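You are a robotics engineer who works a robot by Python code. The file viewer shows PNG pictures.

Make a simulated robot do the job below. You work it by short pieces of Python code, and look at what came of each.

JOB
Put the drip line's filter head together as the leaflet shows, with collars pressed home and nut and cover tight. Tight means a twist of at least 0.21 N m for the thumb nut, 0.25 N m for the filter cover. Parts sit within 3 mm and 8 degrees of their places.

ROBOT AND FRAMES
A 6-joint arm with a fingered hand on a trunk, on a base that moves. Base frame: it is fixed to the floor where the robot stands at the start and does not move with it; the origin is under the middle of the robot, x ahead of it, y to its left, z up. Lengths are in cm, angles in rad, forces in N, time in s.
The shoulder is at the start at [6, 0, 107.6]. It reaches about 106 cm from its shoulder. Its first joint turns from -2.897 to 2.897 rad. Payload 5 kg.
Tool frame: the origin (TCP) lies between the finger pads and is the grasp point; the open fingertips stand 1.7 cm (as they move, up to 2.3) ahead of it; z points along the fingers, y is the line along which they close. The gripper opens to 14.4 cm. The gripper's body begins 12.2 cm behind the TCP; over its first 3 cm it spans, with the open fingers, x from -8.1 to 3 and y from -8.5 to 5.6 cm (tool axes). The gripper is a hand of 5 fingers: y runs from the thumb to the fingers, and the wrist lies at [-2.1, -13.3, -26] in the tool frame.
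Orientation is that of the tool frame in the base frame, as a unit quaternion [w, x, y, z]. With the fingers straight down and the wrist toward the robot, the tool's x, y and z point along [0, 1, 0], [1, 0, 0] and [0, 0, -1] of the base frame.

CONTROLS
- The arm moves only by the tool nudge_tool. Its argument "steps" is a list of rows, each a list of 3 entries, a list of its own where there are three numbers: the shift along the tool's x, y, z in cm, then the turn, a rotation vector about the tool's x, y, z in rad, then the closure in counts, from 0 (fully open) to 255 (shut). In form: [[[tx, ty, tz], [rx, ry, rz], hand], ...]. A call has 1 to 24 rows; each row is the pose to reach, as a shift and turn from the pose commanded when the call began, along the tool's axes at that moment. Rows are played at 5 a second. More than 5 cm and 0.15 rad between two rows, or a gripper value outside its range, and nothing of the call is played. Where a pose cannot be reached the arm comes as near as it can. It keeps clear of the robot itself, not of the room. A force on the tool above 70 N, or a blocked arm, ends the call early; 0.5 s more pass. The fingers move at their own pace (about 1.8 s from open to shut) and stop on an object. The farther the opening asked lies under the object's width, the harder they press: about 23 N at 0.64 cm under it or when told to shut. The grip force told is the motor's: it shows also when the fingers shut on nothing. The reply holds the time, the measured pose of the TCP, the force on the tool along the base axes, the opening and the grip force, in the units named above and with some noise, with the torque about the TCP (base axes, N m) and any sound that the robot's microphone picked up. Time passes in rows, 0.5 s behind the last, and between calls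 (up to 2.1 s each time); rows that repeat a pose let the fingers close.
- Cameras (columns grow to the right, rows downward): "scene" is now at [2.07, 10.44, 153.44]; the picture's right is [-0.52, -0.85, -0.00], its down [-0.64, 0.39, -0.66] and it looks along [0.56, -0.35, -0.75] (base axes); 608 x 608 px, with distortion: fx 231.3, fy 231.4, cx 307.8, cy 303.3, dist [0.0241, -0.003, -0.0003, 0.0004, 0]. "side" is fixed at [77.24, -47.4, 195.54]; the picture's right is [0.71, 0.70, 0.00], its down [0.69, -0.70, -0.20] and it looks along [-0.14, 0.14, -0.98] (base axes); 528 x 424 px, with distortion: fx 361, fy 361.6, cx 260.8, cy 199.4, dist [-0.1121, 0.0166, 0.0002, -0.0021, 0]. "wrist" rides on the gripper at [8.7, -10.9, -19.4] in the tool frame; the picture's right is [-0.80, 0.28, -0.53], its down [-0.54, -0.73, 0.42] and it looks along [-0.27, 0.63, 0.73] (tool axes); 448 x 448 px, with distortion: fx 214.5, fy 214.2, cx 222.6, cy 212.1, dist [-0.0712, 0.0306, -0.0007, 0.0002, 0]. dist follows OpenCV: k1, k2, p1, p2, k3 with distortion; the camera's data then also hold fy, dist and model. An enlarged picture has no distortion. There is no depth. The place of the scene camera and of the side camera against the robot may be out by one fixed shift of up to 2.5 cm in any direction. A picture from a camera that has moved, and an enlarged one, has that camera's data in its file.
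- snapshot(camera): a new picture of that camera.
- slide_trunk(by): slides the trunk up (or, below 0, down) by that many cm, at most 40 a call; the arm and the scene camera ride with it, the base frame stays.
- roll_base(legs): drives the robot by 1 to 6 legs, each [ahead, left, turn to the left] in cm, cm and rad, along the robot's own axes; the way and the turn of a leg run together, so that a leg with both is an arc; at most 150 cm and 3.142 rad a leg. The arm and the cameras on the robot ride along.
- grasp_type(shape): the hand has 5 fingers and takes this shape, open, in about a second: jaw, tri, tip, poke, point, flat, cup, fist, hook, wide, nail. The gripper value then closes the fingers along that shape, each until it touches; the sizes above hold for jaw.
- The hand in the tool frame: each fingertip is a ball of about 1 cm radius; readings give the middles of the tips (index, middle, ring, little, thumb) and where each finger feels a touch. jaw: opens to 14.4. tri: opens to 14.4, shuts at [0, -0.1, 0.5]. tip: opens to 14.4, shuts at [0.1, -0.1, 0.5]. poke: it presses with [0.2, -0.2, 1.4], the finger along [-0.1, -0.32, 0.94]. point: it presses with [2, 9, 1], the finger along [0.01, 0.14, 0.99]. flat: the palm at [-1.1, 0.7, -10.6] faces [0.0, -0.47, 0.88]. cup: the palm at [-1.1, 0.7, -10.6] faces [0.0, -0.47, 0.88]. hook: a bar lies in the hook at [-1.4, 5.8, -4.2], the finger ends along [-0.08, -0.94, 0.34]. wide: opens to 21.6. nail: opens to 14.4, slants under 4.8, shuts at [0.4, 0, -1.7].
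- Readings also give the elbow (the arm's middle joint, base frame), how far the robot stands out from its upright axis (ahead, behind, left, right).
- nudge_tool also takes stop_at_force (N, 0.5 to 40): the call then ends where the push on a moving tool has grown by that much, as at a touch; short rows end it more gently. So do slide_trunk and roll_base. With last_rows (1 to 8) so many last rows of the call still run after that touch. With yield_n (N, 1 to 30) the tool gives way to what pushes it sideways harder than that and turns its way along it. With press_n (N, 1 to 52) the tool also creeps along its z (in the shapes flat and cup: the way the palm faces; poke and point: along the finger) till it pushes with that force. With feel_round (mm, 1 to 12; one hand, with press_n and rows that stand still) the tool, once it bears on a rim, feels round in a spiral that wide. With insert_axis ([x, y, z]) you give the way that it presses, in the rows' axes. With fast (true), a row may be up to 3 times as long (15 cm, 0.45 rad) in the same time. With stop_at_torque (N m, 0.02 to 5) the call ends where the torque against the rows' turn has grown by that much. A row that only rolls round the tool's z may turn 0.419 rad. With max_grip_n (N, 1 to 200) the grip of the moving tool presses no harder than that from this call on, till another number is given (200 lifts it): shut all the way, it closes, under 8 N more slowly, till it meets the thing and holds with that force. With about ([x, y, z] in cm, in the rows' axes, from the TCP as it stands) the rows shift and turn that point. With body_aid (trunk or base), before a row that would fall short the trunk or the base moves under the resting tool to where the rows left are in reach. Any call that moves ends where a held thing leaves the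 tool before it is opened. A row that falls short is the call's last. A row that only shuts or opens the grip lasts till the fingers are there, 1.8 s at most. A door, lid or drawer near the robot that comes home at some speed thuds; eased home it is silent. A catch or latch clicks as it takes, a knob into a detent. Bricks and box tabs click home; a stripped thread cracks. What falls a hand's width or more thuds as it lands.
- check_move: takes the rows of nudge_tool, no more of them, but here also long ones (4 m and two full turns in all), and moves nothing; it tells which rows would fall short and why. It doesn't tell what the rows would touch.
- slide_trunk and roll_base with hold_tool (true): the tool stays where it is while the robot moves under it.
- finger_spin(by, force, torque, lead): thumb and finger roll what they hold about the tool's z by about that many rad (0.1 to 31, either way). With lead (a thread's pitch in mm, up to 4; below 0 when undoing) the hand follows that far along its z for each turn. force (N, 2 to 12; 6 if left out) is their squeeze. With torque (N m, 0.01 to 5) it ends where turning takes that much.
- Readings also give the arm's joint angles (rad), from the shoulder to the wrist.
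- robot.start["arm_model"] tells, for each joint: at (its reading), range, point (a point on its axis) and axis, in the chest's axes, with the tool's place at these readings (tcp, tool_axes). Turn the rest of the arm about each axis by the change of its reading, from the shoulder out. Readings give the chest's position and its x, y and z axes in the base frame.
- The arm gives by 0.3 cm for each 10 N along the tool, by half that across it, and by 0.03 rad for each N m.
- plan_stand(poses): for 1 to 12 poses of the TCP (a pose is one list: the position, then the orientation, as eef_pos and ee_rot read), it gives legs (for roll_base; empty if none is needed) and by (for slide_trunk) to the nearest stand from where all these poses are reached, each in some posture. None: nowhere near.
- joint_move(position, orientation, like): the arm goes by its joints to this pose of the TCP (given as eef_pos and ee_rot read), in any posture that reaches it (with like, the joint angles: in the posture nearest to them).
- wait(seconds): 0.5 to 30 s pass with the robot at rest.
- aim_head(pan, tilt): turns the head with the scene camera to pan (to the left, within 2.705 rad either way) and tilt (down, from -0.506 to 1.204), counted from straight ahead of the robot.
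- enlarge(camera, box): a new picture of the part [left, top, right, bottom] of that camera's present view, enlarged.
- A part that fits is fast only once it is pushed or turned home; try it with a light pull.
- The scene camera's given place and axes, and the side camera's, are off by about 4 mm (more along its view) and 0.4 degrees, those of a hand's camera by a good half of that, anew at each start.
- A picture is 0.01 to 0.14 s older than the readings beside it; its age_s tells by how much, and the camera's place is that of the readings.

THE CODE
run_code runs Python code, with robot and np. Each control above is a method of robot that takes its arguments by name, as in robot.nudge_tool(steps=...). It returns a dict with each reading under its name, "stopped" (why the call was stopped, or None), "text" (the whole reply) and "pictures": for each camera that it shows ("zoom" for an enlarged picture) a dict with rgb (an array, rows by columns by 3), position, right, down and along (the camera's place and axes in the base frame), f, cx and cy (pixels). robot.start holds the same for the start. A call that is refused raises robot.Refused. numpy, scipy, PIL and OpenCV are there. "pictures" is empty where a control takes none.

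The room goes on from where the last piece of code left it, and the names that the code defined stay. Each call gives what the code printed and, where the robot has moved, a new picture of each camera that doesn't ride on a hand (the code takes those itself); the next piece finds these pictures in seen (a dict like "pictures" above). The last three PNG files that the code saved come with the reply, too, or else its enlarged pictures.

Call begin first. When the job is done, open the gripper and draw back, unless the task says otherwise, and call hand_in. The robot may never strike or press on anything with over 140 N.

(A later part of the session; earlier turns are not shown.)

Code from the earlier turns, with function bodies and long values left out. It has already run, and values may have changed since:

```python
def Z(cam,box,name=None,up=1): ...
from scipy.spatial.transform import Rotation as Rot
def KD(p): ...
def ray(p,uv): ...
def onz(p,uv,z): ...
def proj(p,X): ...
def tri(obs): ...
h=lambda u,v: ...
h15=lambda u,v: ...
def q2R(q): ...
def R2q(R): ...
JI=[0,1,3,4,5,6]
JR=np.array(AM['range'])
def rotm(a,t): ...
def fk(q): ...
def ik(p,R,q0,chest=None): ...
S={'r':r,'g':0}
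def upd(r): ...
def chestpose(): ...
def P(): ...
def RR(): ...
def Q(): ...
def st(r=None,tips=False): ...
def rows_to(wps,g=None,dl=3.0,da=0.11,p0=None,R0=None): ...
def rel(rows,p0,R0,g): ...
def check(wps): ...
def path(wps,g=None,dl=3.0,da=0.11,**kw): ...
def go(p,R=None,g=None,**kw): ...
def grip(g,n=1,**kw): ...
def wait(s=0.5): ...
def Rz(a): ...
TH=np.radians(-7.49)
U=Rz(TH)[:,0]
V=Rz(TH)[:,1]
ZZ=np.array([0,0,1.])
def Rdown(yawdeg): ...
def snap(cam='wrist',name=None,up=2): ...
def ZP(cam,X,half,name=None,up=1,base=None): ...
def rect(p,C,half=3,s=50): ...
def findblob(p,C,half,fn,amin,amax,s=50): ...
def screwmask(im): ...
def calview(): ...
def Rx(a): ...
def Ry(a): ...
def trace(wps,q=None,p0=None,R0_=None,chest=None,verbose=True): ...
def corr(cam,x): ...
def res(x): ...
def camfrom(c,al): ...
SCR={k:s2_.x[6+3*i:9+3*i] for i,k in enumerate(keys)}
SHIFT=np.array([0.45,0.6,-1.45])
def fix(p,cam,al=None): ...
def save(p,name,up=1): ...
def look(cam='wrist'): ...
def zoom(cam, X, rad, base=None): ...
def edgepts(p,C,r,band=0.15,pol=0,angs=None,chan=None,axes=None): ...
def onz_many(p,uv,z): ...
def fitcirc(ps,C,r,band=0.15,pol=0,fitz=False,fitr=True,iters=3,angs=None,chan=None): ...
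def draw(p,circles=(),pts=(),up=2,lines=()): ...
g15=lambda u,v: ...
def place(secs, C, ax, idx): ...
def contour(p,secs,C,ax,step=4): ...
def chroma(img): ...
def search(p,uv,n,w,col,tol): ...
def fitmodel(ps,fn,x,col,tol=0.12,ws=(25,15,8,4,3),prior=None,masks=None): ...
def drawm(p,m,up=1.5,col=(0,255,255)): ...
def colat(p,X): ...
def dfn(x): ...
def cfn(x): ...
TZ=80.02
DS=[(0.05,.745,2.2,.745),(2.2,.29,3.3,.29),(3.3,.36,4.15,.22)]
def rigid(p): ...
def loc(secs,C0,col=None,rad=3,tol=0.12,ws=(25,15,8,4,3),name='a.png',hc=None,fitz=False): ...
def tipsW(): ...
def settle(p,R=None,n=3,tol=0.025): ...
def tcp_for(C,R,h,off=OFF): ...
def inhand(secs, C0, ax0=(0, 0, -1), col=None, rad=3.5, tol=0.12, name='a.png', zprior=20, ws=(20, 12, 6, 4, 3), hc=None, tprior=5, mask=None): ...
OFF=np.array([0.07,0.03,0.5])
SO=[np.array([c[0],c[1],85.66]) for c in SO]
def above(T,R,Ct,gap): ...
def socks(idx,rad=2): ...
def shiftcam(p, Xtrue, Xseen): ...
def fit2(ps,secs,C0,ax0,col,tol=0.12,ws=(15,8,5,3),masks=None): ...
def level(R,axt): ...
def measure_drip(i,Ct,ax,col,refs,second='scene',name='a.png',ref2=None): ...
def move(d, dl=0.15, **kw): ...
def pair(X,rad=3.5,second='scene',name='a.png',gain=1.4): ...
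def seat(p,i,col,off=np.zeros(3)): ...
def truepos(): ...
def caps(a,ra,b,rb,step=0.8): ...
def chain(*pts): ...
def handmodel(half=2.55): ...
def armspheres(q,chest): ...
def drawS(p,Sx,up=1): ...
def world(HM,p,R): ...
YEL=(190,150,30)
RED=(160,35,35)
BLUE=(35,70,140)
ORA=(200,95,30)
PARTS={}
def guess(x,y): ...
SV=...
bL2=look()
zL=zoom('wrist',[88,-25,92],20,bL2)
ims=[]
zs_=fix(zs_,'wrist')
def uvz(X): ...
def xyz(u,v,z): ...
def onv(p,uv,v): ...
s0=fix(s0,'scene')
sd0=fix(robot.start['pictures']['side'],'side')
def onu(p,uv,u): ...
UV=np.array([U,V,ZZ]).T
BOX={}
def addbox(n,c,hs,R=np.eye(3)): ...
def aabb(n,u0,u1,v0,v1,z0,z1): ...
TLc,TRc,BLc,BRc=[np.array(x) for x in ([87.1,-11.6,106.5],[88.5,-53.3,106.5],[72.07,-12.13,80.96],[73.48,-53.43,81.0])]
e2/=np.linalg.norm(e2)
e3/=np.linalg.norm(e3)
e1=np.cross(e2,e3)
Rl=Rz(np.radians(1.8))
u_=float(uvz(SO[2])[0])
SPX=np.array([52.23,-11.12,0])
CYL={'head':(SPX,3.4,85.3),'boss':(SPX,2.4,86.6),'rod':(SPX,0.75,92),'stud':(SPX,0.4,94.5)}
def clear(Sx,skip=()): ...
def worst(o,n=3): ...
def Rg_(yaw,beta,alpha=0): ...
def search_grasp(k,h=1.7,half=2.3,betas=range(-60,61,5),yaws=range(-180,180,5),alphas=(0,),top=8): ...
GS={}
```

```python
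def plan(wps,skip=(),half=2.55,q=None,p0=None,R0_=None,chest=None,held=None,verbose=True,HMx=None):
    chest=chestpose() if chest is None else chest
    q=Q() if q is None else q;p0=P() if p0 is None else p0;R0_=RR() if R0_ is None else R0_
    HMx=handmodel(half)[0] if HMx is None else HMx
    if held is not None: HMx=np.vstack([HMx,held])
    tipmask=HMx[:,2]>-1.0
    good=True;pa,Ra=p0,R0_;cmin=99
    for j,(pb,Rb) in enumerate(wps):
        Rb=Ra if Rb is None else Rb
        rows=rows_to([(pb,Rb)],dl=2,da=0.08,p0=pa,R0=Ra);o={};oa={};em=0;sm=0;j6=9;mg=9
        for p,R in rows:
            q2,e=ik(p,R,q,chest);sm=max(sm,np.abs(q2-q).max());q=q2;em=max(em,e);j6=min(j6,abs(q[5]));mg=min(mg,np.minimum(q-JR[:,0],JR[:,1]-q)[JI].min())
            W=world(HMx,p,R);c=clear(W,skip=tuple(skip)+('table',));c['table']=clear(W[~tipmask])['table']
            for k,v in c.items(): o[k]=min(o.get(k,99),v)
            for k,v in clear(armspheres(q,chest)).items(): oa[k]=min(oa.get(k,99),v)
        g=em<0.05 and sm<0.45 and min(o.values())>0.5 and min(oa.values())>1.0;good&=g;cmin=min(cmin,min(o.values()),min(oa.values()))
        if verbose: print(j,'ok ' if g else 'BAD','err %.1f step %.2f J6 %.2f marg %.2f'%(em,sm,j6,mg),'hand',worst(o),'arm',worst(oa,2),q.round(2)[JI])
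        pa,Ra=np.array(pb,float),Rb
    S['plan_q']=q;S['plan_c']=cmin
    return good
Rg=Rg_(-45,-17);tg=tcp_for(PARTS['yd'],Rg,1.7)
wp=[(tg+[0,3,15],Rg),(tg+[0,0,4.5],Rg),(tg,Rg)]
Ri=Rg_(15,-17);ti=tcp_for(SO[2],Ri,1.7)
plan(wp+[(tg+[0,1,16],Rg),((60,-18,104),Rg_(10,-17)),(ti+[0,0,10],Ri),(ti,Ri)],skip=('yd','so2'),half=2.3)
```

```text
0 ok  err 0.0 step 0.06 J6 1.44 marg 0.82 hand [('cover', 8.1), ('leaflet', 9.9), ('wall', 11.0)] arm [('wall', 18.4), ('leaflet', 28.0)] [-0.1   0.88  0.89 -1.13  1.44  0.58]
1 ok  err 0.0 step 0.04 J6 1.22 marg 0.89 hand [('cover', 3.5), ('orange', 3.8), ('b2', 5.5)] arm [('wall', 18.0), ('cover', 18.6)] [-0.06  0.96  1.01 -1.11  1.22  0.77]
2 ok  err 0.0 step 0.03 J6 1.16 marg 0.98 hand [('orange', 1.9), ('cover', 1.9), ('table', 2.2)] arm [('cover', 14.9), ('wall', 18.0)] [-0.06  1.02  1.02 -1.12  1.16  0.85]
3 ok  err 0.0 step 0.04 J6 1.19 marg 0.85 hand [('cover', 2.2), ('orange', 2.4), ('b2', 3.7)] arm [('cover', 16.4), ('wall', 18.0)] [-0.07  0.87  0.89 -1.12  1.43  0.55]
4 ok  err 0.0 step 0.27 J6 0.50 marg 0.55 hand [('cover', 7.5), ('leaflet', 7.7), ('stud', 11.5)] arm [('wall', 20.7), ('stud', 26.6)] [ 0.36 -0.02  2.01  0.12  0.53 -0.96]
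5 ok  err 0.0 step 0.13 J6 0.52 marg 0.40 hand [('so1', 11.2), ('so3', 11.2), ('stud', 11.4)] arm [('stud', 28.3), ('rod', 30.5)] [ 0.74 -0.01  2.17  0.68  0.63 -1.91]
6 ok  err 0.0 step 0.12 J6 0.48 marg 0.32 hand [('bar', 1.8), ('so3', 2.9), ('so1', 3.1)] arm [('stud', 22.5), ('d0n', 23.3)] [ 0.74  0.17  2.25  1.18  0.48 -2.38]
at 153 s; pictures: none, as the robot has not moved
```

```python
def approach(k,col,Rg,pre,secs=DS,h=1.7,g=205,up=4.5,back=None,half=2.3,rad=3.5,tol=0.12,off=None):
    off=OFF if off is None else off
    tg=tcp_for(PARTS[k],Rg,h,off);back=np.array([0,0,up]) if back is None else np.array(back)
    wp=pre+[(tg+back,Rg),(tg,Rg)]
    if not plan(wp,skip=(k,),half=half,verbose=False): plan(wp,skip=(k,),half=half);print('NOT RUN');return False
    if pre:
        r=path(pre,g=g)
        if r['stopped']: return False
    r=go(tg+back,Rg,g=g,dl=1.2,stop_at_force=8);wait(.5)
    if r['stopped']: return False
    C=loc(secs,PARTS[k],col,rad=rad,tol=tol,name=None);im0=S['im']
    if np.linalg.norm(C-PARTS[k])>0.8 or S['e'][1][0]<40 or S['e'][2]<0.5: save(im0,'a.png');print('CHECK');return False
    PARTS[k]=C;tg=tcp_for(C,Rg,h,off)
    r=go(tg,Rg,dl=0.6,stop_at_force=3.5);wait(.5)
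    if r['stopped']: st();pair(C,rad);return False
    for i in range(3):
        C=loc(secs,C,col,rad=rad,tol=tol,name=None,ws=(15,8,4,3));d=tcp_for(C,RR(),h,off)-P();print('  offset in tool',RR().T@d)
        if np.linalg.norm(d)<0.13 or i==2: break
        move(d,dl=0.3);wait(.5)
    PARTS[k]=C;save(np.hstack([im0,S['im']]),'a.png');return True
def loc(secs,C0,col=None,rad=3,tol=0.12,ws=(25,15,8,4,3),name='a.png',hc=None,fitz=False):
    C0=np.array(C0,float);hc=np.mean([secs[0][0],secs[-1][2]]) if hc is None else hc
    p=rigid(zoom('wrist',C0+[0,0,hc],rad));S['lastp']=p
    fn=lambda x:(secs,np.array([x[0],x[1],x[2] if fitz else C0[2]]),ZZ);x0=C0[:3 if fitz else 2]
    try: x,e=fitmodel([p],fn,x0,col,tol,ws,prior=lambda y:(y-x0)*1.0)
    except Exception as ex: x,e=x0,(9,[0],0)
    C=fn(x)[1];S['im']=drawm(p,fn(x),1.5);S['e']=e
    if name: save(S['im'],name)
    print('loc',C,e);return C
print(approach('yd',YEL,Rg,[(tg+[0,3,15],Rg)]));st(tips=True)
```

```text
loc [82.154 -8.989 80.02 ] (0.5, [130], 0.84)
loc [82.075 -8.939 80.02 ] (0.54, [143], 0.83)
  offset in tool [ 0.092 -0.064 -0.257]
loc [82.134 -8.907 80.02 ] (0.5, [142], 0.78)
  offset in tool [-0.066  0.003  0.095]
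True
t 164.1 p [82.23, -8.76, 82.29] q [0.059, 0.914, 0.378, -0.137] F [-0.15, 0.0, -0.31] T [0.01, 0.01, 0.01] w 2.69 gf 0.1 stop None
    tips [[0.07, 2.46, 0.57], [-1.2, -0.52, -6.68], [-3.5, -1.0, -7.89], [-5.11, -1.21, -8.83], [0.0, -2.48, 0.42]] J [-0.066, 1.021, 0.0, 1.012, -1.133, 1.175, 0.848]
at 164 s; pictures: scene, side, a.png
```

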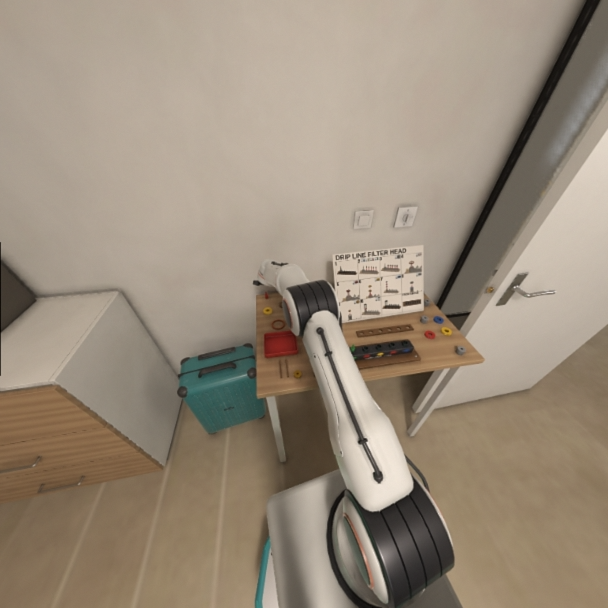

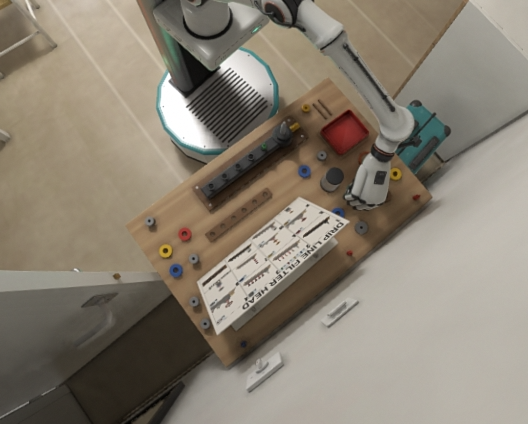

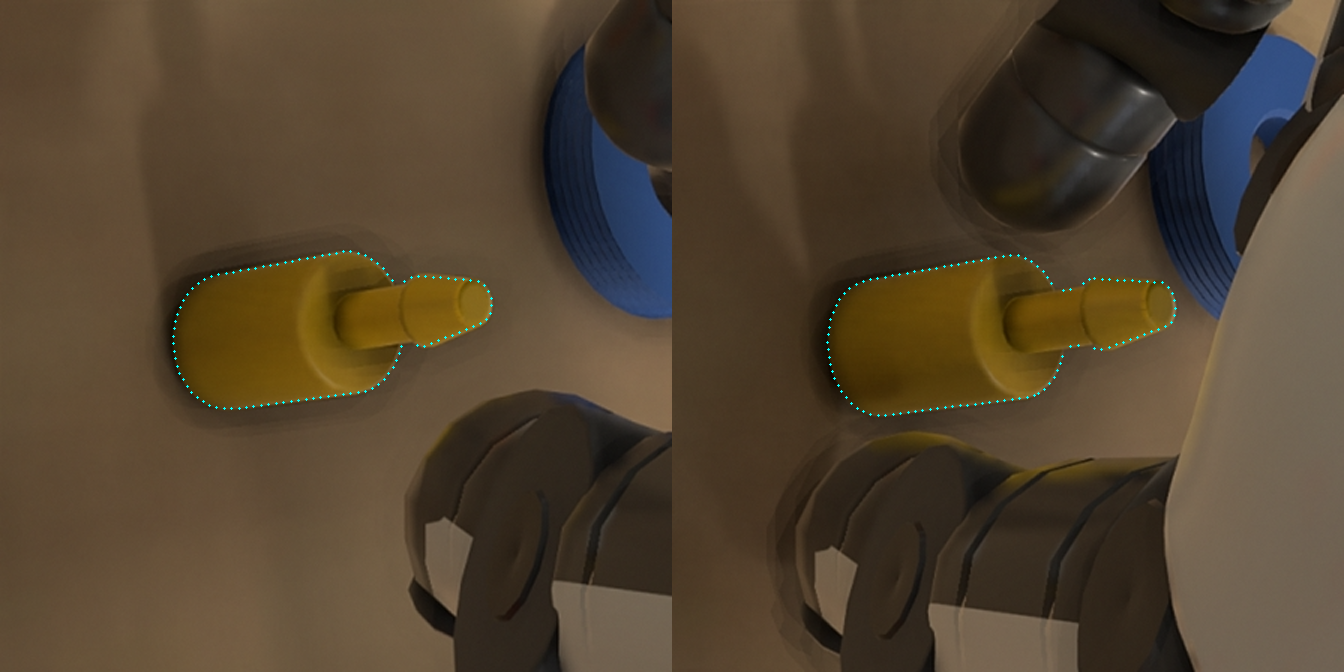

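```python
def inhand(secs,C0,ax0=(0,0,-1),col=None,rad=3.5,tol=0.12,name='a.png',zprior=300,ws=(20,12,6,4,3),hc=None,tprior=5,mask=None):
    C0=np.array(C0,float);ax0=np.array(ax0,float);hc=np.mean([secs[0][0],secs[-1][2]]) if hc is None else hc
    p=zoom('wrist',P()+RR()@(C0+ax0*hc),rad);t=dict(p['tool']);t['rgb']=p['rgb'];S['lastp']=rigid(p);S['lastt']=t
    e1=np.cross([0,1.,0],ax0);e1/=np.linalg.norm(e1);e2=np.cross(ax0,e1)
    fn=lambda x:(secs,x[:3],Rot.from_rotvec(x[3]*e1+x[4]*e2).apply(ax0))
    x0=np.r_[C0,0,0]
    x,e=fitmodel([t],fn,x0,col,tol,ws,prior=lambda y:np.r_[((y[:3]-C0)@ax0)*zprior,(y[:3]-C0)*0.5,y[3:]*tprior],masks=[mask])
    m=fn(x);S['im']=drawm(t,m,1.5);S['e']=e
    if name: save(S['im'],name)
    print('inhand C',m[1],'ax',m[2],'tilt deg %.1f'%np.degrees(np.arccos(np.clip((RR()@m[2])[2],-1,1))),e);return m[1],m[2]
def close_on(k,col,secs=DS,g1=215,F=7,tol=0.12,rad=3.5):
    Ct=RR().T@(PARTS[k]-P());ax=RR().T@ZZ
    grip(g1,2);r=grip(255,4,max_grip_n=F);st(tips=True)
    Ct,ax=inhand(secs,Ct,ax,col,name=None,tol=tol,rad=rad);return Ct,ax
Ct,ax=close_on('yd',YEL);im0=S['im']
if S['r']['grasp_force']>4 and S['r']['gripper_width']>0.6:
    move([0,0,2.5],dl=0.7);CYL.pop('yd',None)
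    Ri=Rg_(30,-17)
    wp=[(P()+[0,1,14],None),((60,-20,104),Rg_(20,-17)),(above(SO[2],Ri,Ct,8),Ri)]
    if plan(wp+[(above(SO[2],Ri,Ct,0),Ri)],skip=('so2',),half=1.6):
        path(wp,dl=2.5);go(above(SO[2],Ri,Ct,2.5),Ri,dl=1.2);wait(.5);st(tips=True)
        Ct,ax=inhand(DS,Ct,ax,YEL,name=None);im1=S['im']
        o,ims=socks([2]);save(np.hstack([im0,im1]+ims),'a.png',0.9)
```

```text
t 167.3 p [82.24, -8.73, 82.29] q [0.06, 0.914, 0.378, -0.137] F [0.23, 0.19, 0.06] T [0.02, -0.03, -0.02] w 1.02 gf 7.3 stop None
    {'touch': [[0.15, 0.71, 0.57], None, None, None, [-0.01, -0.81, 0.46]], "joints allow a turn about the tool's z of": [0.524, -1.571]}
    tips [[0.22, 1.36, 0.59], [-1.22, -0.5, -8.21], [-3.52, -0.84, -9.21], [-5.17, -0.74, -9.81], [0.01, -1.64, 0.35]] J [-0.066, 1.021, 0.0, 1.012, -1.133, 1.175, 0.848]
inhand C [ 0.477 -0.078  2.228] ax [-0.287  0.016 -0.958] tilt deg 0.7 (0.37, [102], 0.83)
0 ok  err 0.0 step 0.04 J6 1.22 marg 0.85 hand [('orange', 3.6), ('cover', 3.8), ('b2', 5.8)] arm [('wall', 18.2), ('cover', 18.6)] [-0.08  0.86  0.89 -1.13  1.44  0.55]
1 ok  err 0.0 step 0.27 J6 0.50 marg 0.60 hand [('leaflet', 7.7), ('cover', 7.9), ('wall', 12.3)] arm [('wall', 20.6), ('stud', 26.4)] [ 0.46  0.02  1.97  0.38  0.65 -1.46]
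2 ok  err 0.0 step 0.12 J6 0.66 marg 0.45 hand [('so1', 9.2), ('so3', 9.3), ('bar', 9.8)] arm [('stud', 28.9), ('rod', 30.9)] [ 0.81  0.08  2.12  0.71  0.84 -2.31]
3 ok  err 0.0 step 0.07 J6 0.72 marg 0.39 hand [('bar', 1.8), ('so1', 2.6), ('so3', 2.7)] arm [('so3', 23.9), ('so2', 24.0)] [ 0.81  0.23  2.18  0.96  0.72 -2.55]
t 176.1 p [49.95, -28.48, 90.52] q [0.128, 0.493, 0.857, -0.071] F [-0.04, -0.06, -0.12] T [-0.02, 0.02, 0.01] w 1.32 gf 6.8 stop None
    {'touch': [[0.05, 0.54, 0.51], None, None, None, [-0.06, -0.92, 0.42]]}
    tips [[0.22, 1.36, 0.59], [-1.12, -0.25, -8.35], [-3.6, -0.72, -9.28], [-5.15, -0.81, -9.98], [0.13, -1.65, 0.33]] J [0.803, 0.178, 0.0, 2.161, 0.873, 0.757, -2.459]
inhand C [ 0.506 -0.114  2.219] ax [-0.3    0.043 -0.953] tilt deg 2.3 (0.46, [108], 0.87)
sock 2 [0.142 0.058] 0.002
at 176 s; pictures: scene, side, a.png
```

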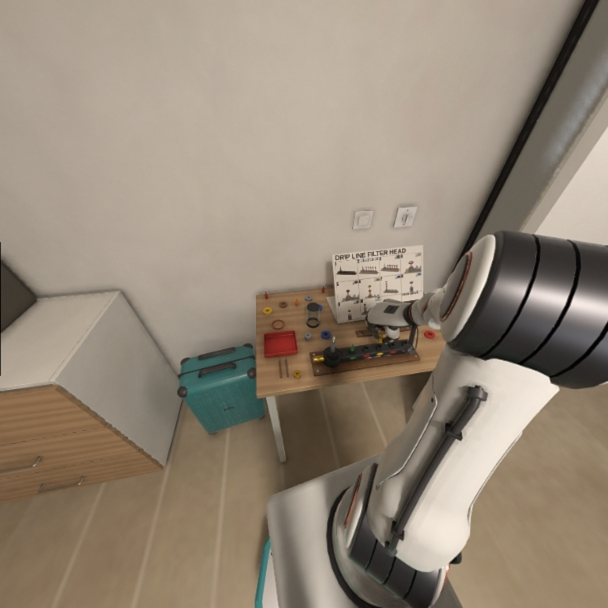

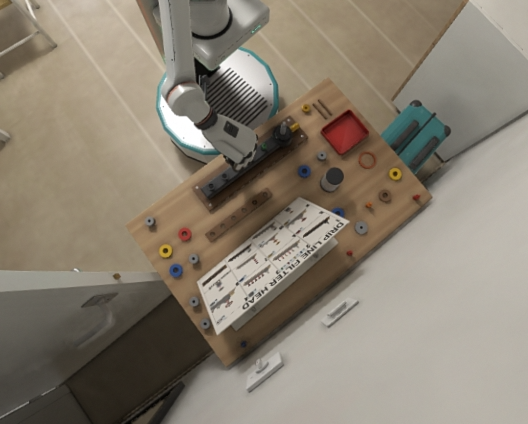

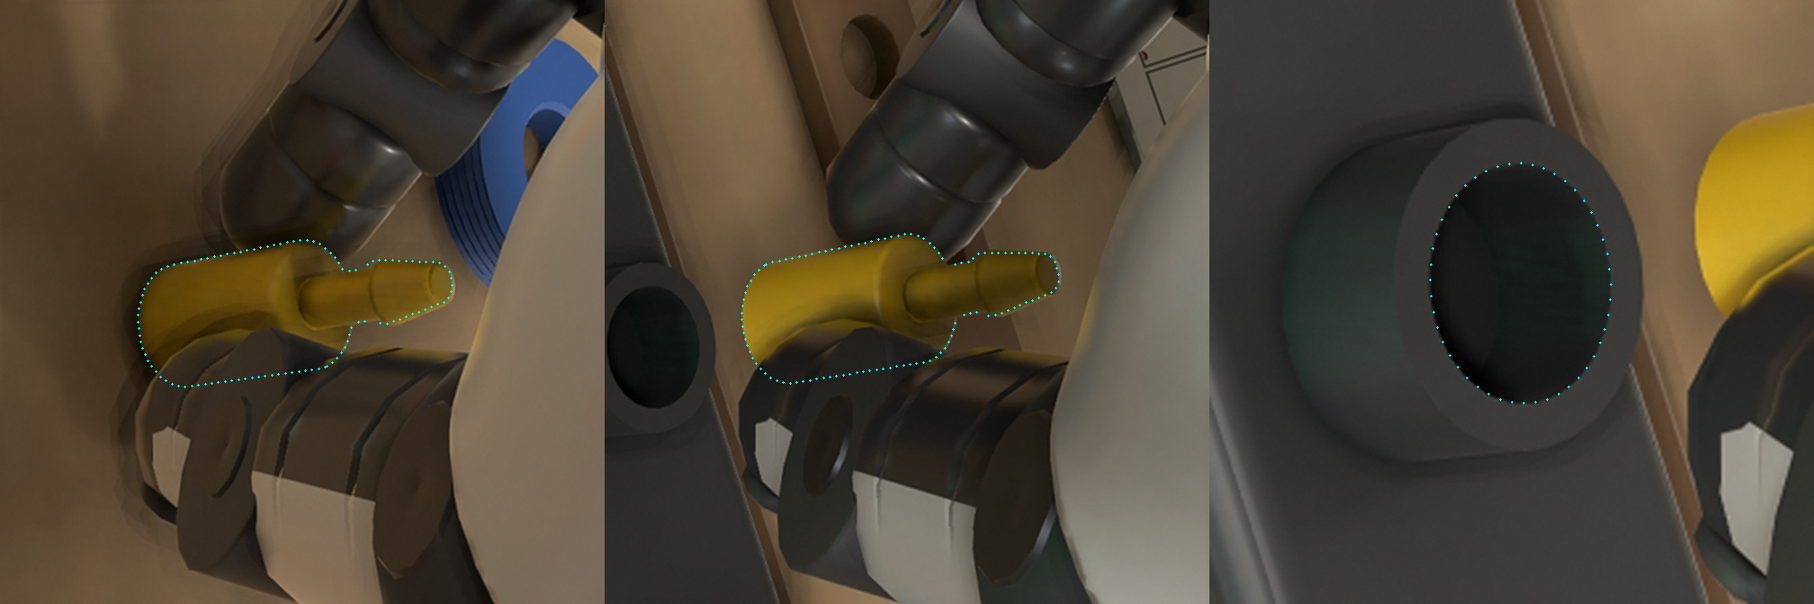

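```python
def sockfit(i,guess_,rad=1.8):
    p=rigid(zoom('wrist',SO[i],rad));C,r,e=fitcirc([p],guess_,0.795,band=0.2,pol=1,fitr=False,iters=4)
    C2,r2,e2=fitcirc([p],C,1.09,band=0.12,pol=0,fitr=False,iters=3)
    print('  sock',(C-SO[i])[:2],(C2-SO[i])[:2],round(e,3),round(e2,3))
    g=np.clip(p['rgb']*2.0,0,255).astype(np.uint8);S['ims']=draw(dict(p,rgb=g),[(C,.795),(C,1.09)],up=1.5);return C
def insert_drip(i,Ct,ax,col,T,Rnom):
    Ri=level(Rnom,ax);go(above(T,Ri,Ct,1.0),Ri,dl=0.6);wait(.5)
    for it in range(3):
        Ct,ax=inhand(DS,Ct,ax,col,name=None,ws=(10,6,4,3));T=sockfit(i,T);d=T-(P()+RR()@Ct);print('  to go',d)
        if np.linalg.norm(d[:2])<0.07 or it==2: break
        move([d[0],d[1],0],dl=0.3);wait(.5)
    ims=[S['im'],S['ims']]
    r=move([d[0],d[1],d[2]+0.3],dl=0.2);r=move([0,0,-1.35],dl=0.1,stop_at_force=2.2);wait(.5);st()
    dep=T[2]-(P()+RR()@Ct)[2];print('depth',dep)
    Ct,ax=inhand(DS,Ct,ax,col,name=None,ws=(10,6,4,3));T=sockfit(i,T);print('  to go',T-(P()+RR()@Ct))
    save(np.vstack([np.hstack(ims),np.hstack([S['im'],S['ims']])]),'a.png',0.8)
    return Ct,ax,T,dep
Ct,ax,T,dep=insert_drip(2,Ct,ax,YEL,SO[2]+o[0],Ri)
```

```text
inhand C [ 0.478 -0.079  2.23 ] ax [-0.295 -0.012 -0.955] tilt deg 3.3 (0.49, [106], 0.85)
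  sock [-0.038 -0.003] [-0.041  0.009] 0.001 0.009
  to go [-0.032  0.072 -0.929]
inhand C [ 0.472 -0.08   2.232] ax [-0.296 -0.013 -0.955] tilt deg 3.4 (0.47, [107], 0.82)
  sock [-0.023 -0.025] [-0.028 -0.015] 0.001 0.007
  to go [ 0.02  -0.094 -0.919]
inhand C [ 0.474 -0.076  2.231] ax [-0.296 -0.011 -0.955] tilt deg 3.3 (0.49, [105], 0.81)
  sock [ 0.119 -0.098] [ 0.117 -0.086] 0.004 0.009
  to go [ 0.07   0.01  -0.929]
t 184.4 p [49.99, -28.69, 87.22] q [0.145, 0.496, 0.854, -0.059] F [-1.7, -0.33, -0.02] T [0.03, 0.02, -0.01] w 1.26 gf 7.0 stop None
    {'touch': [[0.05, 0.61, 0.45], None, None, None, [0.04, -0.95, 0.44]]}
depth 0.7101754186072924
inhand C [ 0.613 -0.172  2.189] ax [-0.346  0.046 -0.937] tilt deg 2.4 (0.65, [85], 0.76)
  sock [0.014 0.032] [0.054 0.022] 0.026 0.007
  to go [-0.078  0.003  0.717]
at 184 s; pictures: scene, side, a.png
```

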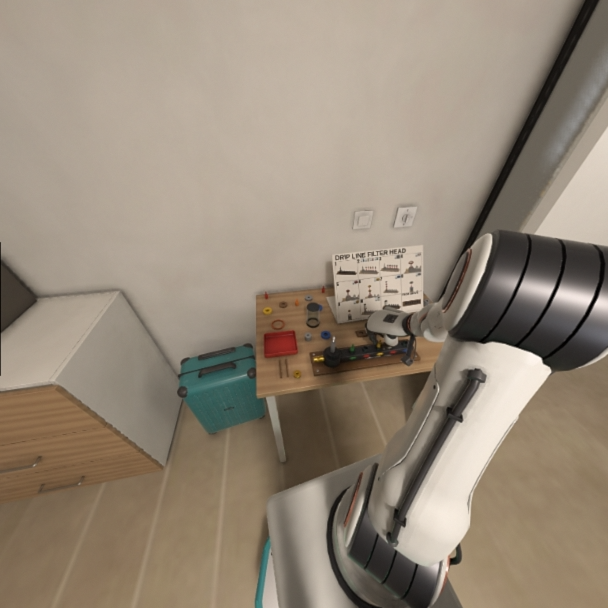

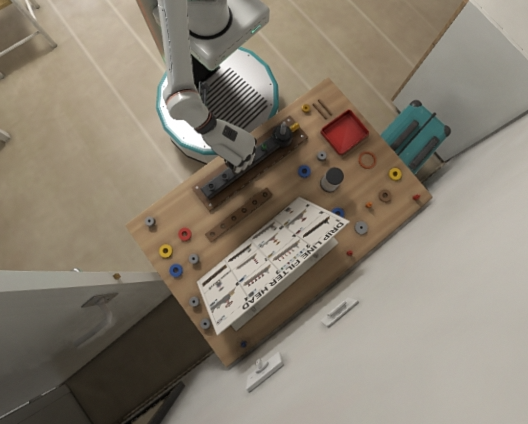

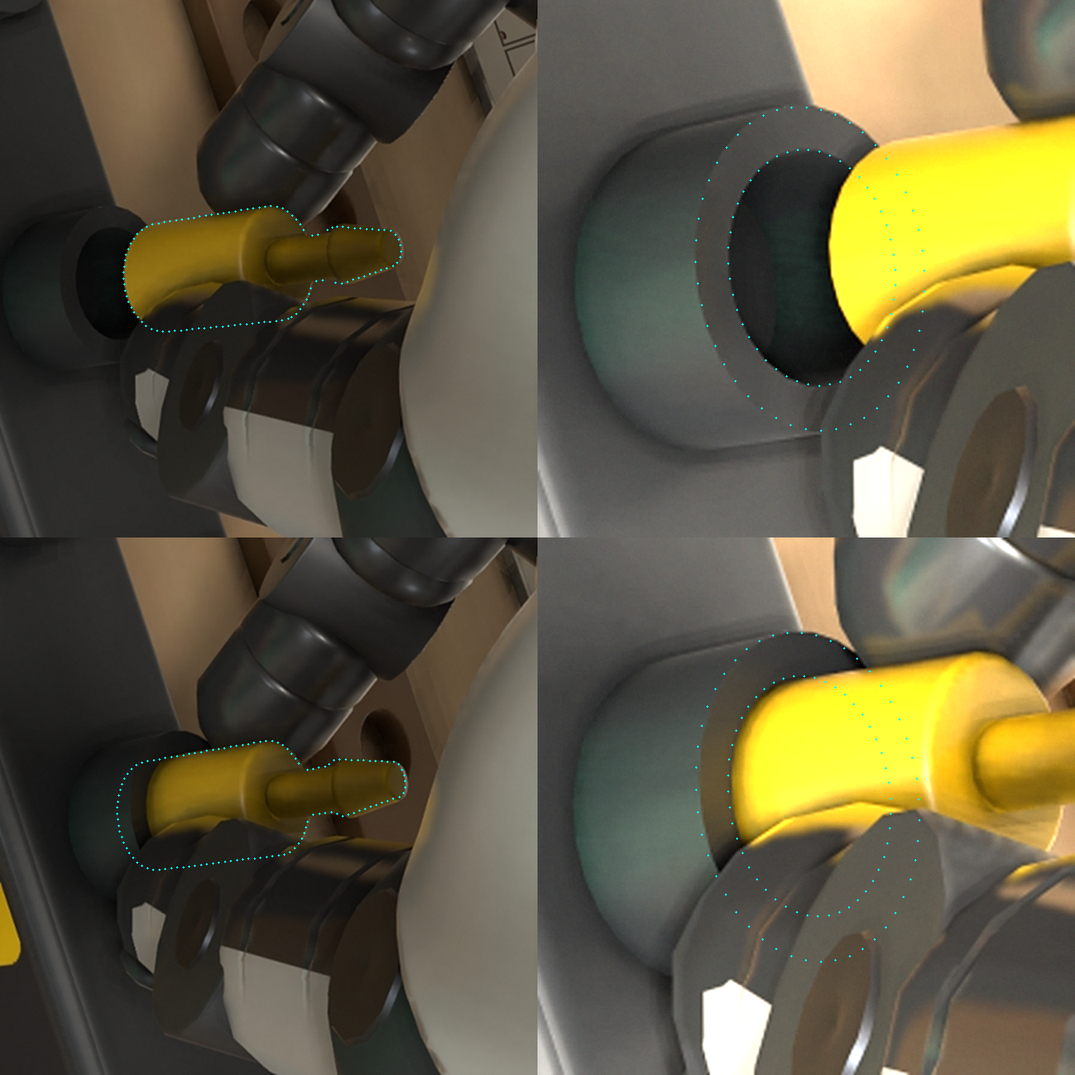

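```python
def finish_drip(i,col):
    r=move([0,0,-0.4],dl=0.1,stop_at_force=2.5);st()
    grip(205,2);move([0,0,5.5],dl=1.0);wait(.5)
    pw,p2=pair(SO[i]+[0,0,1])
    C,r_,e=fitcirc([pw],SO[i],1.09,band=0.15,pol=0,fitr=False,iters=3)
    print('seat z',seat(pw,i,col,C-SO[i]),C-SO[i])
    CYL['d%d'%i]=(SO[i],0.75,86.7);CYL['d%dn'%i]=(SO[i],0.37,88.7)
finish_drip(2,YEL)
def chest_at(u,v,hd=TH,dz=0): return (xyz(u,v,107.56+dz),Rz(hd))
for (bu,bv) in [(12,0),(14,2),(16,0)]:
    ch=chest_at(bu,bv);print('stand',bu,bv)
    pH=xyz(68,-2,110);RH=Rdown(-10);q,e=ik(pH,RH,[0,0,0,2,0,0.8,-0.5],ch);print(q,e)
    for k,Rg in (('redA',Rg_(-85,20)),('redB',Rg_(-100,25))):
        tg=tcp_for(PARTS[k],Rg,1.7)
        pre=[(xyz(86,14,100),Rg)] if k=='redA' else [(xyz(86,6,102),Rg),(tg+xyz(-2,5,9),Rg)]
        plan(pre+[(tg+xyz(-0.5,0,4.5),Rg),(tg,Rg)],skip=(k,),half=2.3,q=q,p0=pH,R0_=RH,chest=ch)
    Ri=Rg_(15,22);plan([(SO[1]+[0,0,12],Ri),(SO[1]+[0,0,2],Ri),(SO[3]+[0,0,12],Ri),(SO[3]+[0,0,2],Ri)],skip=('so1','so3'),half=1.6,q=q,p0=pH,R0_=RH,chest=ch)
```

```text
t 185.5 p [49.83, -28.72, 87.08] q [0.145, 0.496, 0.854, -0.059] F [-0.6, 1.0, 1.5] T [0.01, 0.03, -0.01] w 1.26 gf 7.4 stop None
    {'touch': [[0.17, 0.61, 0.57], None, None, None, [-0.01, -0.9, 0.53]], "joints allow a turn about the tool's z of": [0.524, -1.047]}
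seat z (np.float64(84.50077463002081), (1.92, [111], 0.35)) [ 0.092 -0.03   0.   ]
stand 12 0
[ 0.1   -0.22   0.     2.055 -0.144  0.77  -0.289] 3.589278856885471e-14
0 ok  err 0.0 step 0.20 J6 0.68 marg 0.51 hand [('wall', 12.5), ('cover', 13.8), ('leaflet', 14.0)] arm [('wall', 21.0), ('stud', 27.9)] [-0.42  0.51  1.48 -1.17  1.32  1.87]
1 ok  err 0.0 step 0.06 J6 1.28 marg 1.04 hand [('wall', 3.5), ('table', 6.8), ('brown', 7.4)] arm [('wall', 12.0), ('stud', 23.0)] [-0.42  0.95  1.07 -1.17  1.29  1.92]
2 ok  err 0.0 step 0.03 J6 1.24 marg 1.01 hand [('table', 2.3), ('wall', 3.0), ('brown', 3.0)] arm [('wall', 11.5), ('table', 19.5)] [-0.42  1.03  1.05 -1.18  1.24  1.98]
0 ok  err 0.0 step 0.18 J6 0.67 marg 0.50 hand [('leaflet', 11.1), ('wall', 12.2), ('cover', 13.0)] arm [('wall', 19.8), ('stud', 27.9)] [-0.34  0.48  1.5  -1.23  1.42  2.03]
1 ok  err 0.0 step 0.04 J6 1.13 marg 0.90 hand [('leaflet', 1.1), ('wall', 4.8), ('cover', 7.7)] arm [('wall', 12.4), ('leaflet', 14.5)] [-0.13  0.72  1.39 -1.22  1.13  2.1 ]
2 BAD err 0.0 step 0.03 J6 1.02 marg 0.86 hand [('leaflet', 0.1), ('gus1', 2.7), ('wall', 3.3)] arm [('leaflet', 8.3), ('wall', 10.9)] [-0.05  0.81  1.35 -1.23  1.02  2.14]
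3 ok  err 0.0 step 0.03 J6 0.99 marg 0.79 hand [('leaflet', 1.5), ('table', 2.2), ('foot', 2.5)] arm [('leaflet', 7.7), ('cover', 9.2)] [-0.05  0.9   1.33 -1.26  0.99  2.21]
0 ok  err 0.0 step 0.17 J6 0.77 marg 0.38 hand [('d0n', 8.4), ('d2n', 8.6), ('stud', 9.6)] arm [('d2n', 28.0), ('stud', 28.4)] [ 0.88  0.1   2.11  0.38  1.43 -1.95]
1 ok  err 0.0 step 0.04 J6 1.22 marg 0.40 hand [('bar', 1.6), ('d2n', 2.6), ('so0', 2.7)] arm [('d2n', 18.9), ('so4', 19.4)] [ 0.88  0.29  2.17  0.54  1.22 -2.08]
2 ok  err 0.0 step 0.05 J6 1.27 marg 0.43 hand [('d2n', 1.4), ('d2', 2.4), ('so2', 2.8)] arm [('door', 19.6), ('d2n', 20.6)] [ 1.01  0.31  1.83  0.26  1.58 -2.04]
3 ok  err 0.0 step 0.04 J6 1.38 marg 0.68 hand [('bar', 1.6), ('so2', 2.7), ('d2', 2.8)] arm [('door', 19.6), ('handle', 21.1)] [ 1.01  0.47  1.89  0.38  1.38 -2.12]
stand 14 2
[ 0.163 -0.27   0.     2.099 -0.088  0.783 -0.389] 1.0365110440544163e-14
0 ok  err 0.0 step 0.21 J6 0.67 marg 0.46 hand [('wall', 12.5), ('cover', 13.8), ('leaflet', 14.0)] arm [('wall', 21.0), ('stud', 26.8)] [-0.41  0.43  1.59 -1.17  1.28  1.9 ]
1 ok  err 0.0 step 0.05 J6 1.22 marg 1.01 hand [('wall', 3.5), ('table', 6.8), ('brown', 7.4)] arm [('wall', 12.0), ('stud', 23.5)] [-0.41  0.87  1.23 -1.18  1.22  1.99]
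2 ok  err 0.0 step 0.03 J6 1.17 marg 0.95 hand [('table', 2.3), ('wall', 3.0), ('brown', 3.0)] arm [('wall', 11.5), ('table', 19.5)] [-0.41  0.95  1.2  -1.19  1.17  2.05]
0 ok  err 0.0 step 0.19 J6 0.65 marg 0.45 hand [('leaflet', 11.1), ('wall', 12.2), ('cover', 13.0)] arm [('wall', 19.8), ('stud', 26.8)] [-0.32  0.41  1.6  -1.23  1.37  2.06]
1 ok  err 0.0 step 0.04 J6 1.08 marg 0.86 hand [('leaflet', 1.1), ('wall', 4.8), ('cover', 7.7)] arm [('wall', 12.4), ('leaflet', 14.5)] [-0.1   0.66  1.49 -1.23  1.08  2.14]
2 BAD err 0.0 step 0.03 J6 0.97 marg 0.82 hand [('leaflet', 0.1), ('gus1', 2.7), ('wall', 3.3)] arm [('leaflet', 8.3), ('wall', 10.9)] [-0.01  0.76  1.45 -1.25  0.97  2.18]
3 ok  err 0.0 step 0.03 J6 0.93 marg 0.74 hand [('leaflet', 1.5), ('table', 2.2), ('foot', 2.5)] arm [('leaflet', 7.7), ('cover', 9.2)] [-0.01  0.84  1.42 -1.29  0.93  2.27]
0 ok  err 0.0 step 0.18 J6 0.79 marg 0.36 hand [('d0n', 8.4), ('d2n', 8.6), ('stud', 9.6)] arm [('stud', 26.8), ('rod', 27.5)] [ 0.94  0.11  2.1   0.34  1.48 -2.01]
1 ok  err 0.0 step 0.05 J6 1.26 marg 0.41 hand [('bar', 1.6), ('d2n', 2.6), ('so0', 2.7)] arm [('d2n', 18.9), ('so4', 19.4)] [ 0.94  0.3   2.16  0.49  1.26 -2.12]
2 ok  err 0.0 step 0.05 J6 1.31 marg 0.44 hand [('d2n', 1.4), ('d2', 2.4), ('so2', 2.8)] arm [('door', 19.6), ('d2n', 20.6)] [ 1.06  0.33  1.81  0.22  1.63 -2.09]
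3 ok  err 0.0 step 0.04 J6 1.43 marg 0.70 hand [('bar', 1.6), ('so2', 2.7), ('d2', 2.8)] arm [('door', 19.6), ('handle', 21.1)] [ 1.06  0.49  1.86  0.34  1.43 -2.16]
stand 16 0
[ 0.112 -0.337  0.     2.155 -0.139  0.791 -0.312] 1.5577550412860505e-12
0 ok  err 0.0 step 0.21 J6 0.69 marg 0.40 hand [('wall', 12.5), ('cover', 13.8), ('leaflet', 14.0)] arm [('wall', 21.0), ('stud', 24.7)] [-0.45  0.41  1.63 -1.18  1.31  1.94]
1 ok  err 0.0 step 0.05 J6 1.23 marg 0.97 hand [('wall', 3.5), ('table', 6.8), ('brown', 7.4)] arm [('wall', 12.0), ('stud', 22.1)] [-0.45  0.84  1.28 -1.19  1.23  2.03]
2 ok  err 0.0 step 0.03 J6 1.18 marg 0.91 hand [('table', 2.3), ('wall', 3.0), ('brown', 3.0)] arm [('wall', 11.5), ('table', 19.5)] [-0.45  0.92  1.26 -1.2   1.18  2.09]
0 ok  err 0.0 step 0.19 J6 0.68 marg 0.40 hand [('leaflet', 11.1), ('wall', 12.2), ('cover', 13.0)] arm [('wall', 19.8), ('stud', 24.7)] [-0.37  0.38  1.65 -1.23  1.4   2.09]
1 ok  err 0.0 step 0.04 J6 1.08 marg 0.81 hand [('leaflet', 1.1), ('wall', 4.8), ('cover', 7.7)] arm [('wall', 12.4), ('leaflet', 14.5)] [-0.13  0.62  1.56 -1.25  1.08  2.19]
2 BAD err 0.0 step 0.03 J6 0.97 marg 0.76 hand [('leaflet', 0.1), ('gus1', 2.7), ('wall', 3.3)] arm [('leaflet', 8.3), ('wall', 10.9)] [-0.05  0.71  1.53 -1.27  0.97  2.24]
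3 ok  err 0.0 step 0.03 J6 0.94 marg 0.67 hand [('leaflet', 1.5), ('table', 2.2), ('foot', 2.5)] arm [('leaflet', 7.7), ('cover', 9.2)] [-0.05  0.8   1.51 -1.31  0.94  2.33]
0 ok  err 0.0 step 0.18 J6 0.80 marg 0.29 hand [('d0n', 8.4), ('d2n', 8.6), ('stud', 9.6)] arm [('stud', 24.7), ('rod', 25.5)] [ 0.95  0.04  2.18  0.34  1.47 -2.02]
1 ok  err 0.0 step 0.05 J6 1.25 marg 0.32 hand [('bar', 1.6), ('d2n', 2.6), ('so0', 2.7)] arm [('d2n', 18.9), ('so4', 19.4)] [ 0.95  0.24  2.25  0.5   1.25 -2.15]
2 ok  err 0.0 step 0.05 J6 1.29 marg 0.36 hand [('d2n', 1.4), ('d2', 2.4), ('so2', 2.8)] arm [('door', 19.6), ('d2n', 20.6)] [ 1.08  0.26  1.9   0.22  1.61 -2.11]
3 ok  err 0.0 step 0.04 J6 1.40 marg 0.61 hand [('bar', 1.6), ('so2', 2.7), ('d2', 2.8)] arm [('door', 19.6), ('handle', 21.1)] [ 1.08  0.43  1.96  0.35  1.4  -2.18]
at 189 s; pictures: scene, side, a.png
```

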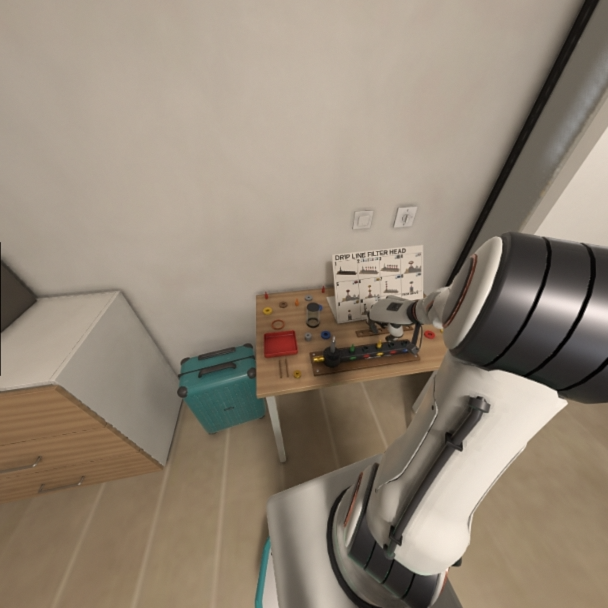

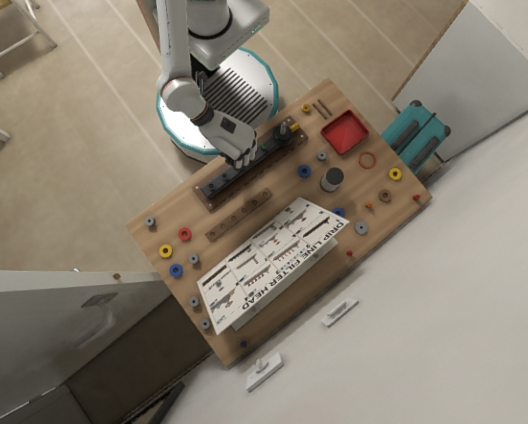

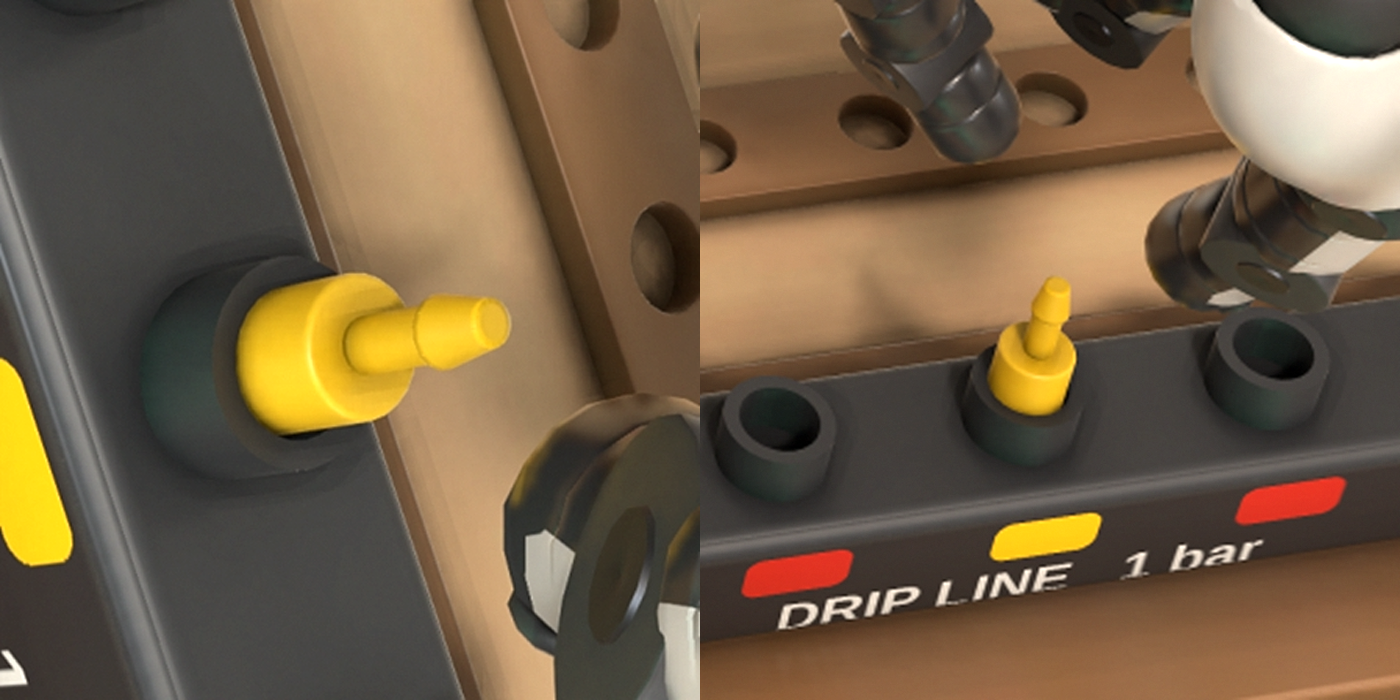

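```python
wp=[(P()+[0,0,8],None),((54,-14,108),Rdown(10))]
plan(wp);path(wp)
def roll_to(u,v,hd=TH,**kw):
    x,y,th=S['r']['robot x, y, heading'];t=xyz(u,v,0);d=Rz(-th)@(t-[x,y,0]);dth=hd-th
    legs=[]
    if abs(dth)>0.02: legs.append([0,0,float(dth)]);d=Rz(-dth)@d
    legs.append([float(d[0]),float(d[1]),0.0])
    r=upd(robot.roll_base(legs=legs,**kw));print(r['robot x, y, heading'],uvz(np.r_[r['robot x, y, heading'][:2],0]),r['stopped'],r['chest position']);return r
roll_to(14,0);wait(1);st()
def checkmap(keys=('FL','BL','FR','BR')):
    b=look();o={}
    for k in keys:
        uv=proj(b,SCR[k])
        if not(5<uv[0]<443 and 5<uv[1]<443): continue
        z=zoom('wrist',SCR[k],2.5,b);X,im,rr=findblob(z,SCR[k],2,screwmask,0.35,0.7)
        if X is not None: o[k]=X-SCR[k]
    print('screw offsets',o);return o
checkmap();save(look(),'a.png',2)
```

```text
0 ok  err 0.0 step 0.06 J6 0.83 marg 0.41 hand [('d2n', 4.4), ('d2', 6.2), ('so2', 7.1)] arm [('d2n', 27.2), ('d2', 28.8)] [ 0.83  0.02  2.09  0.67  0.93 -2.28]
1 ok  err 0.0 step 0.12 J6 0.89 marg 0.47 hand [('d2n', 10.9), ('stud', 11.6), ('d2', 12.8)] arm [('stud', 33.1), ('d2n', 33.3)] [ 0.48 -0.12  2.01  0.3   0.92 -1.2 ]
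[13.56, -1.82, -0.132] [13.682 -0.037  0.   ] None [13.99, -1.79, 107.59]
t 194.9 p [65.68, -22.61, 108.16] q [0.0, 0.692, 0.722, -0.001] F [0.12, 0.16, -0.24] T [0.01, 0.04, -0.02] w 2.91 gf 0.0 stop None
screw offsets {'BL': array([-0.003,  0.021,  0.   ]), 'BR': array([-0.035,  0.054,  0.   ])}
at 195 s; pictures: scene, side, a.png
```

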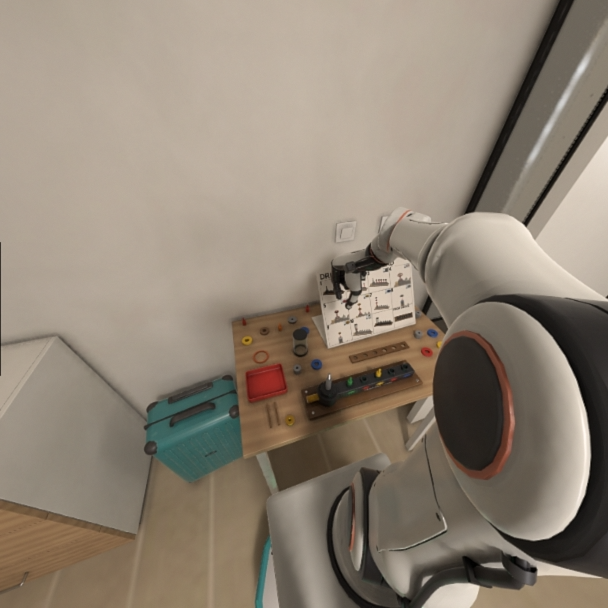

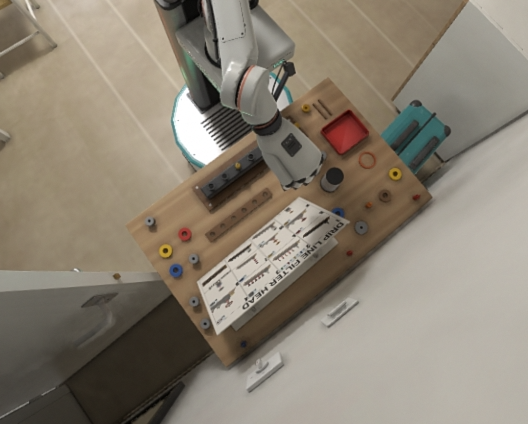

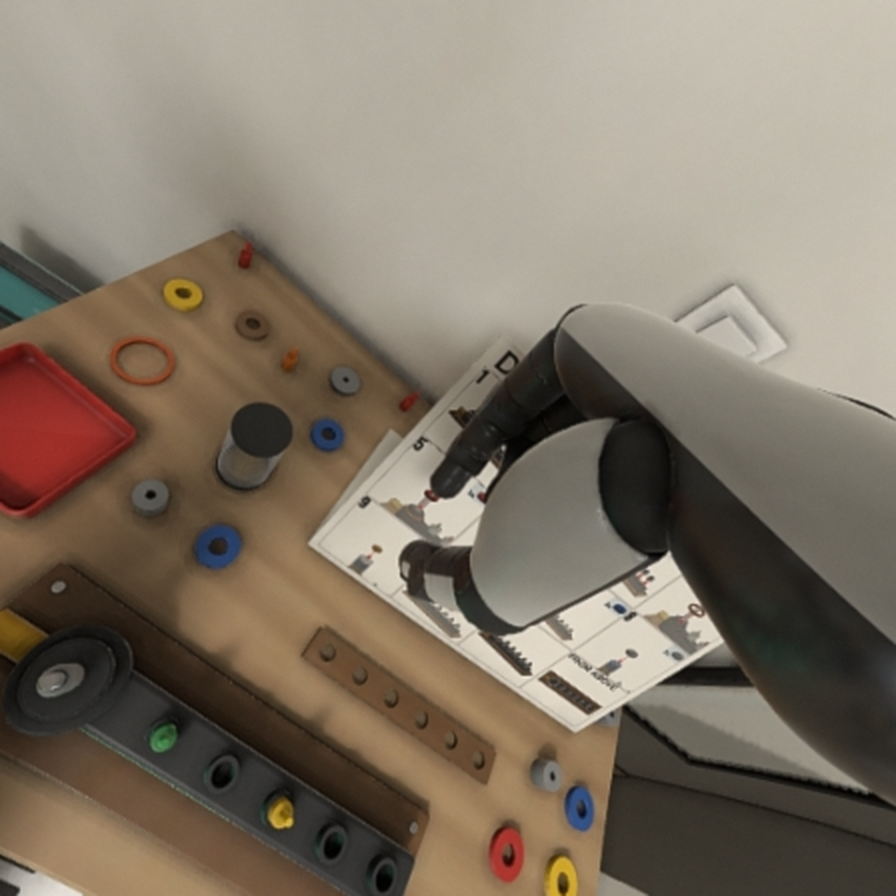

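```python
Rg=Rg_(-85,20)
pre=[(xyz(68,-2,110),Rdown(-10)),(xyz(88,16,98),Rg)]
print(approach('redA',RED,Rg,pre,back=xyz(-0.5,0,4.5)));st(tips=True)
```

```text
loc [97.371  5.598 80.02 ] (0.6, [60], 0.79)
loc [97.415  5.6   80.02 ] (0.52, [100], 0.79)
  offset in tool [-0.019 -0.06   0.029]
True
t 208.7 p [97.19, 5.55, 82.2] q [-0.008, 0.984, 0.042, 0.173] F [-0.36, 0.09, -0.2] T [0.01, -0.02, 0.01] w 2.91 gf 0.2 stop None
    tips [[0.05, 2.47, 0.58], [-1.18, -0.61, -6.7], [-3.56, -1.01, -7.78], [-5.07, -1.07, -8.78], [0.04, -2.59, 0.5]] J [-0.433, 0.969, 0.0, 1.155, -1.185, 1.215, 2.033]
at 209 s; pictures: scene, side, a.png
```

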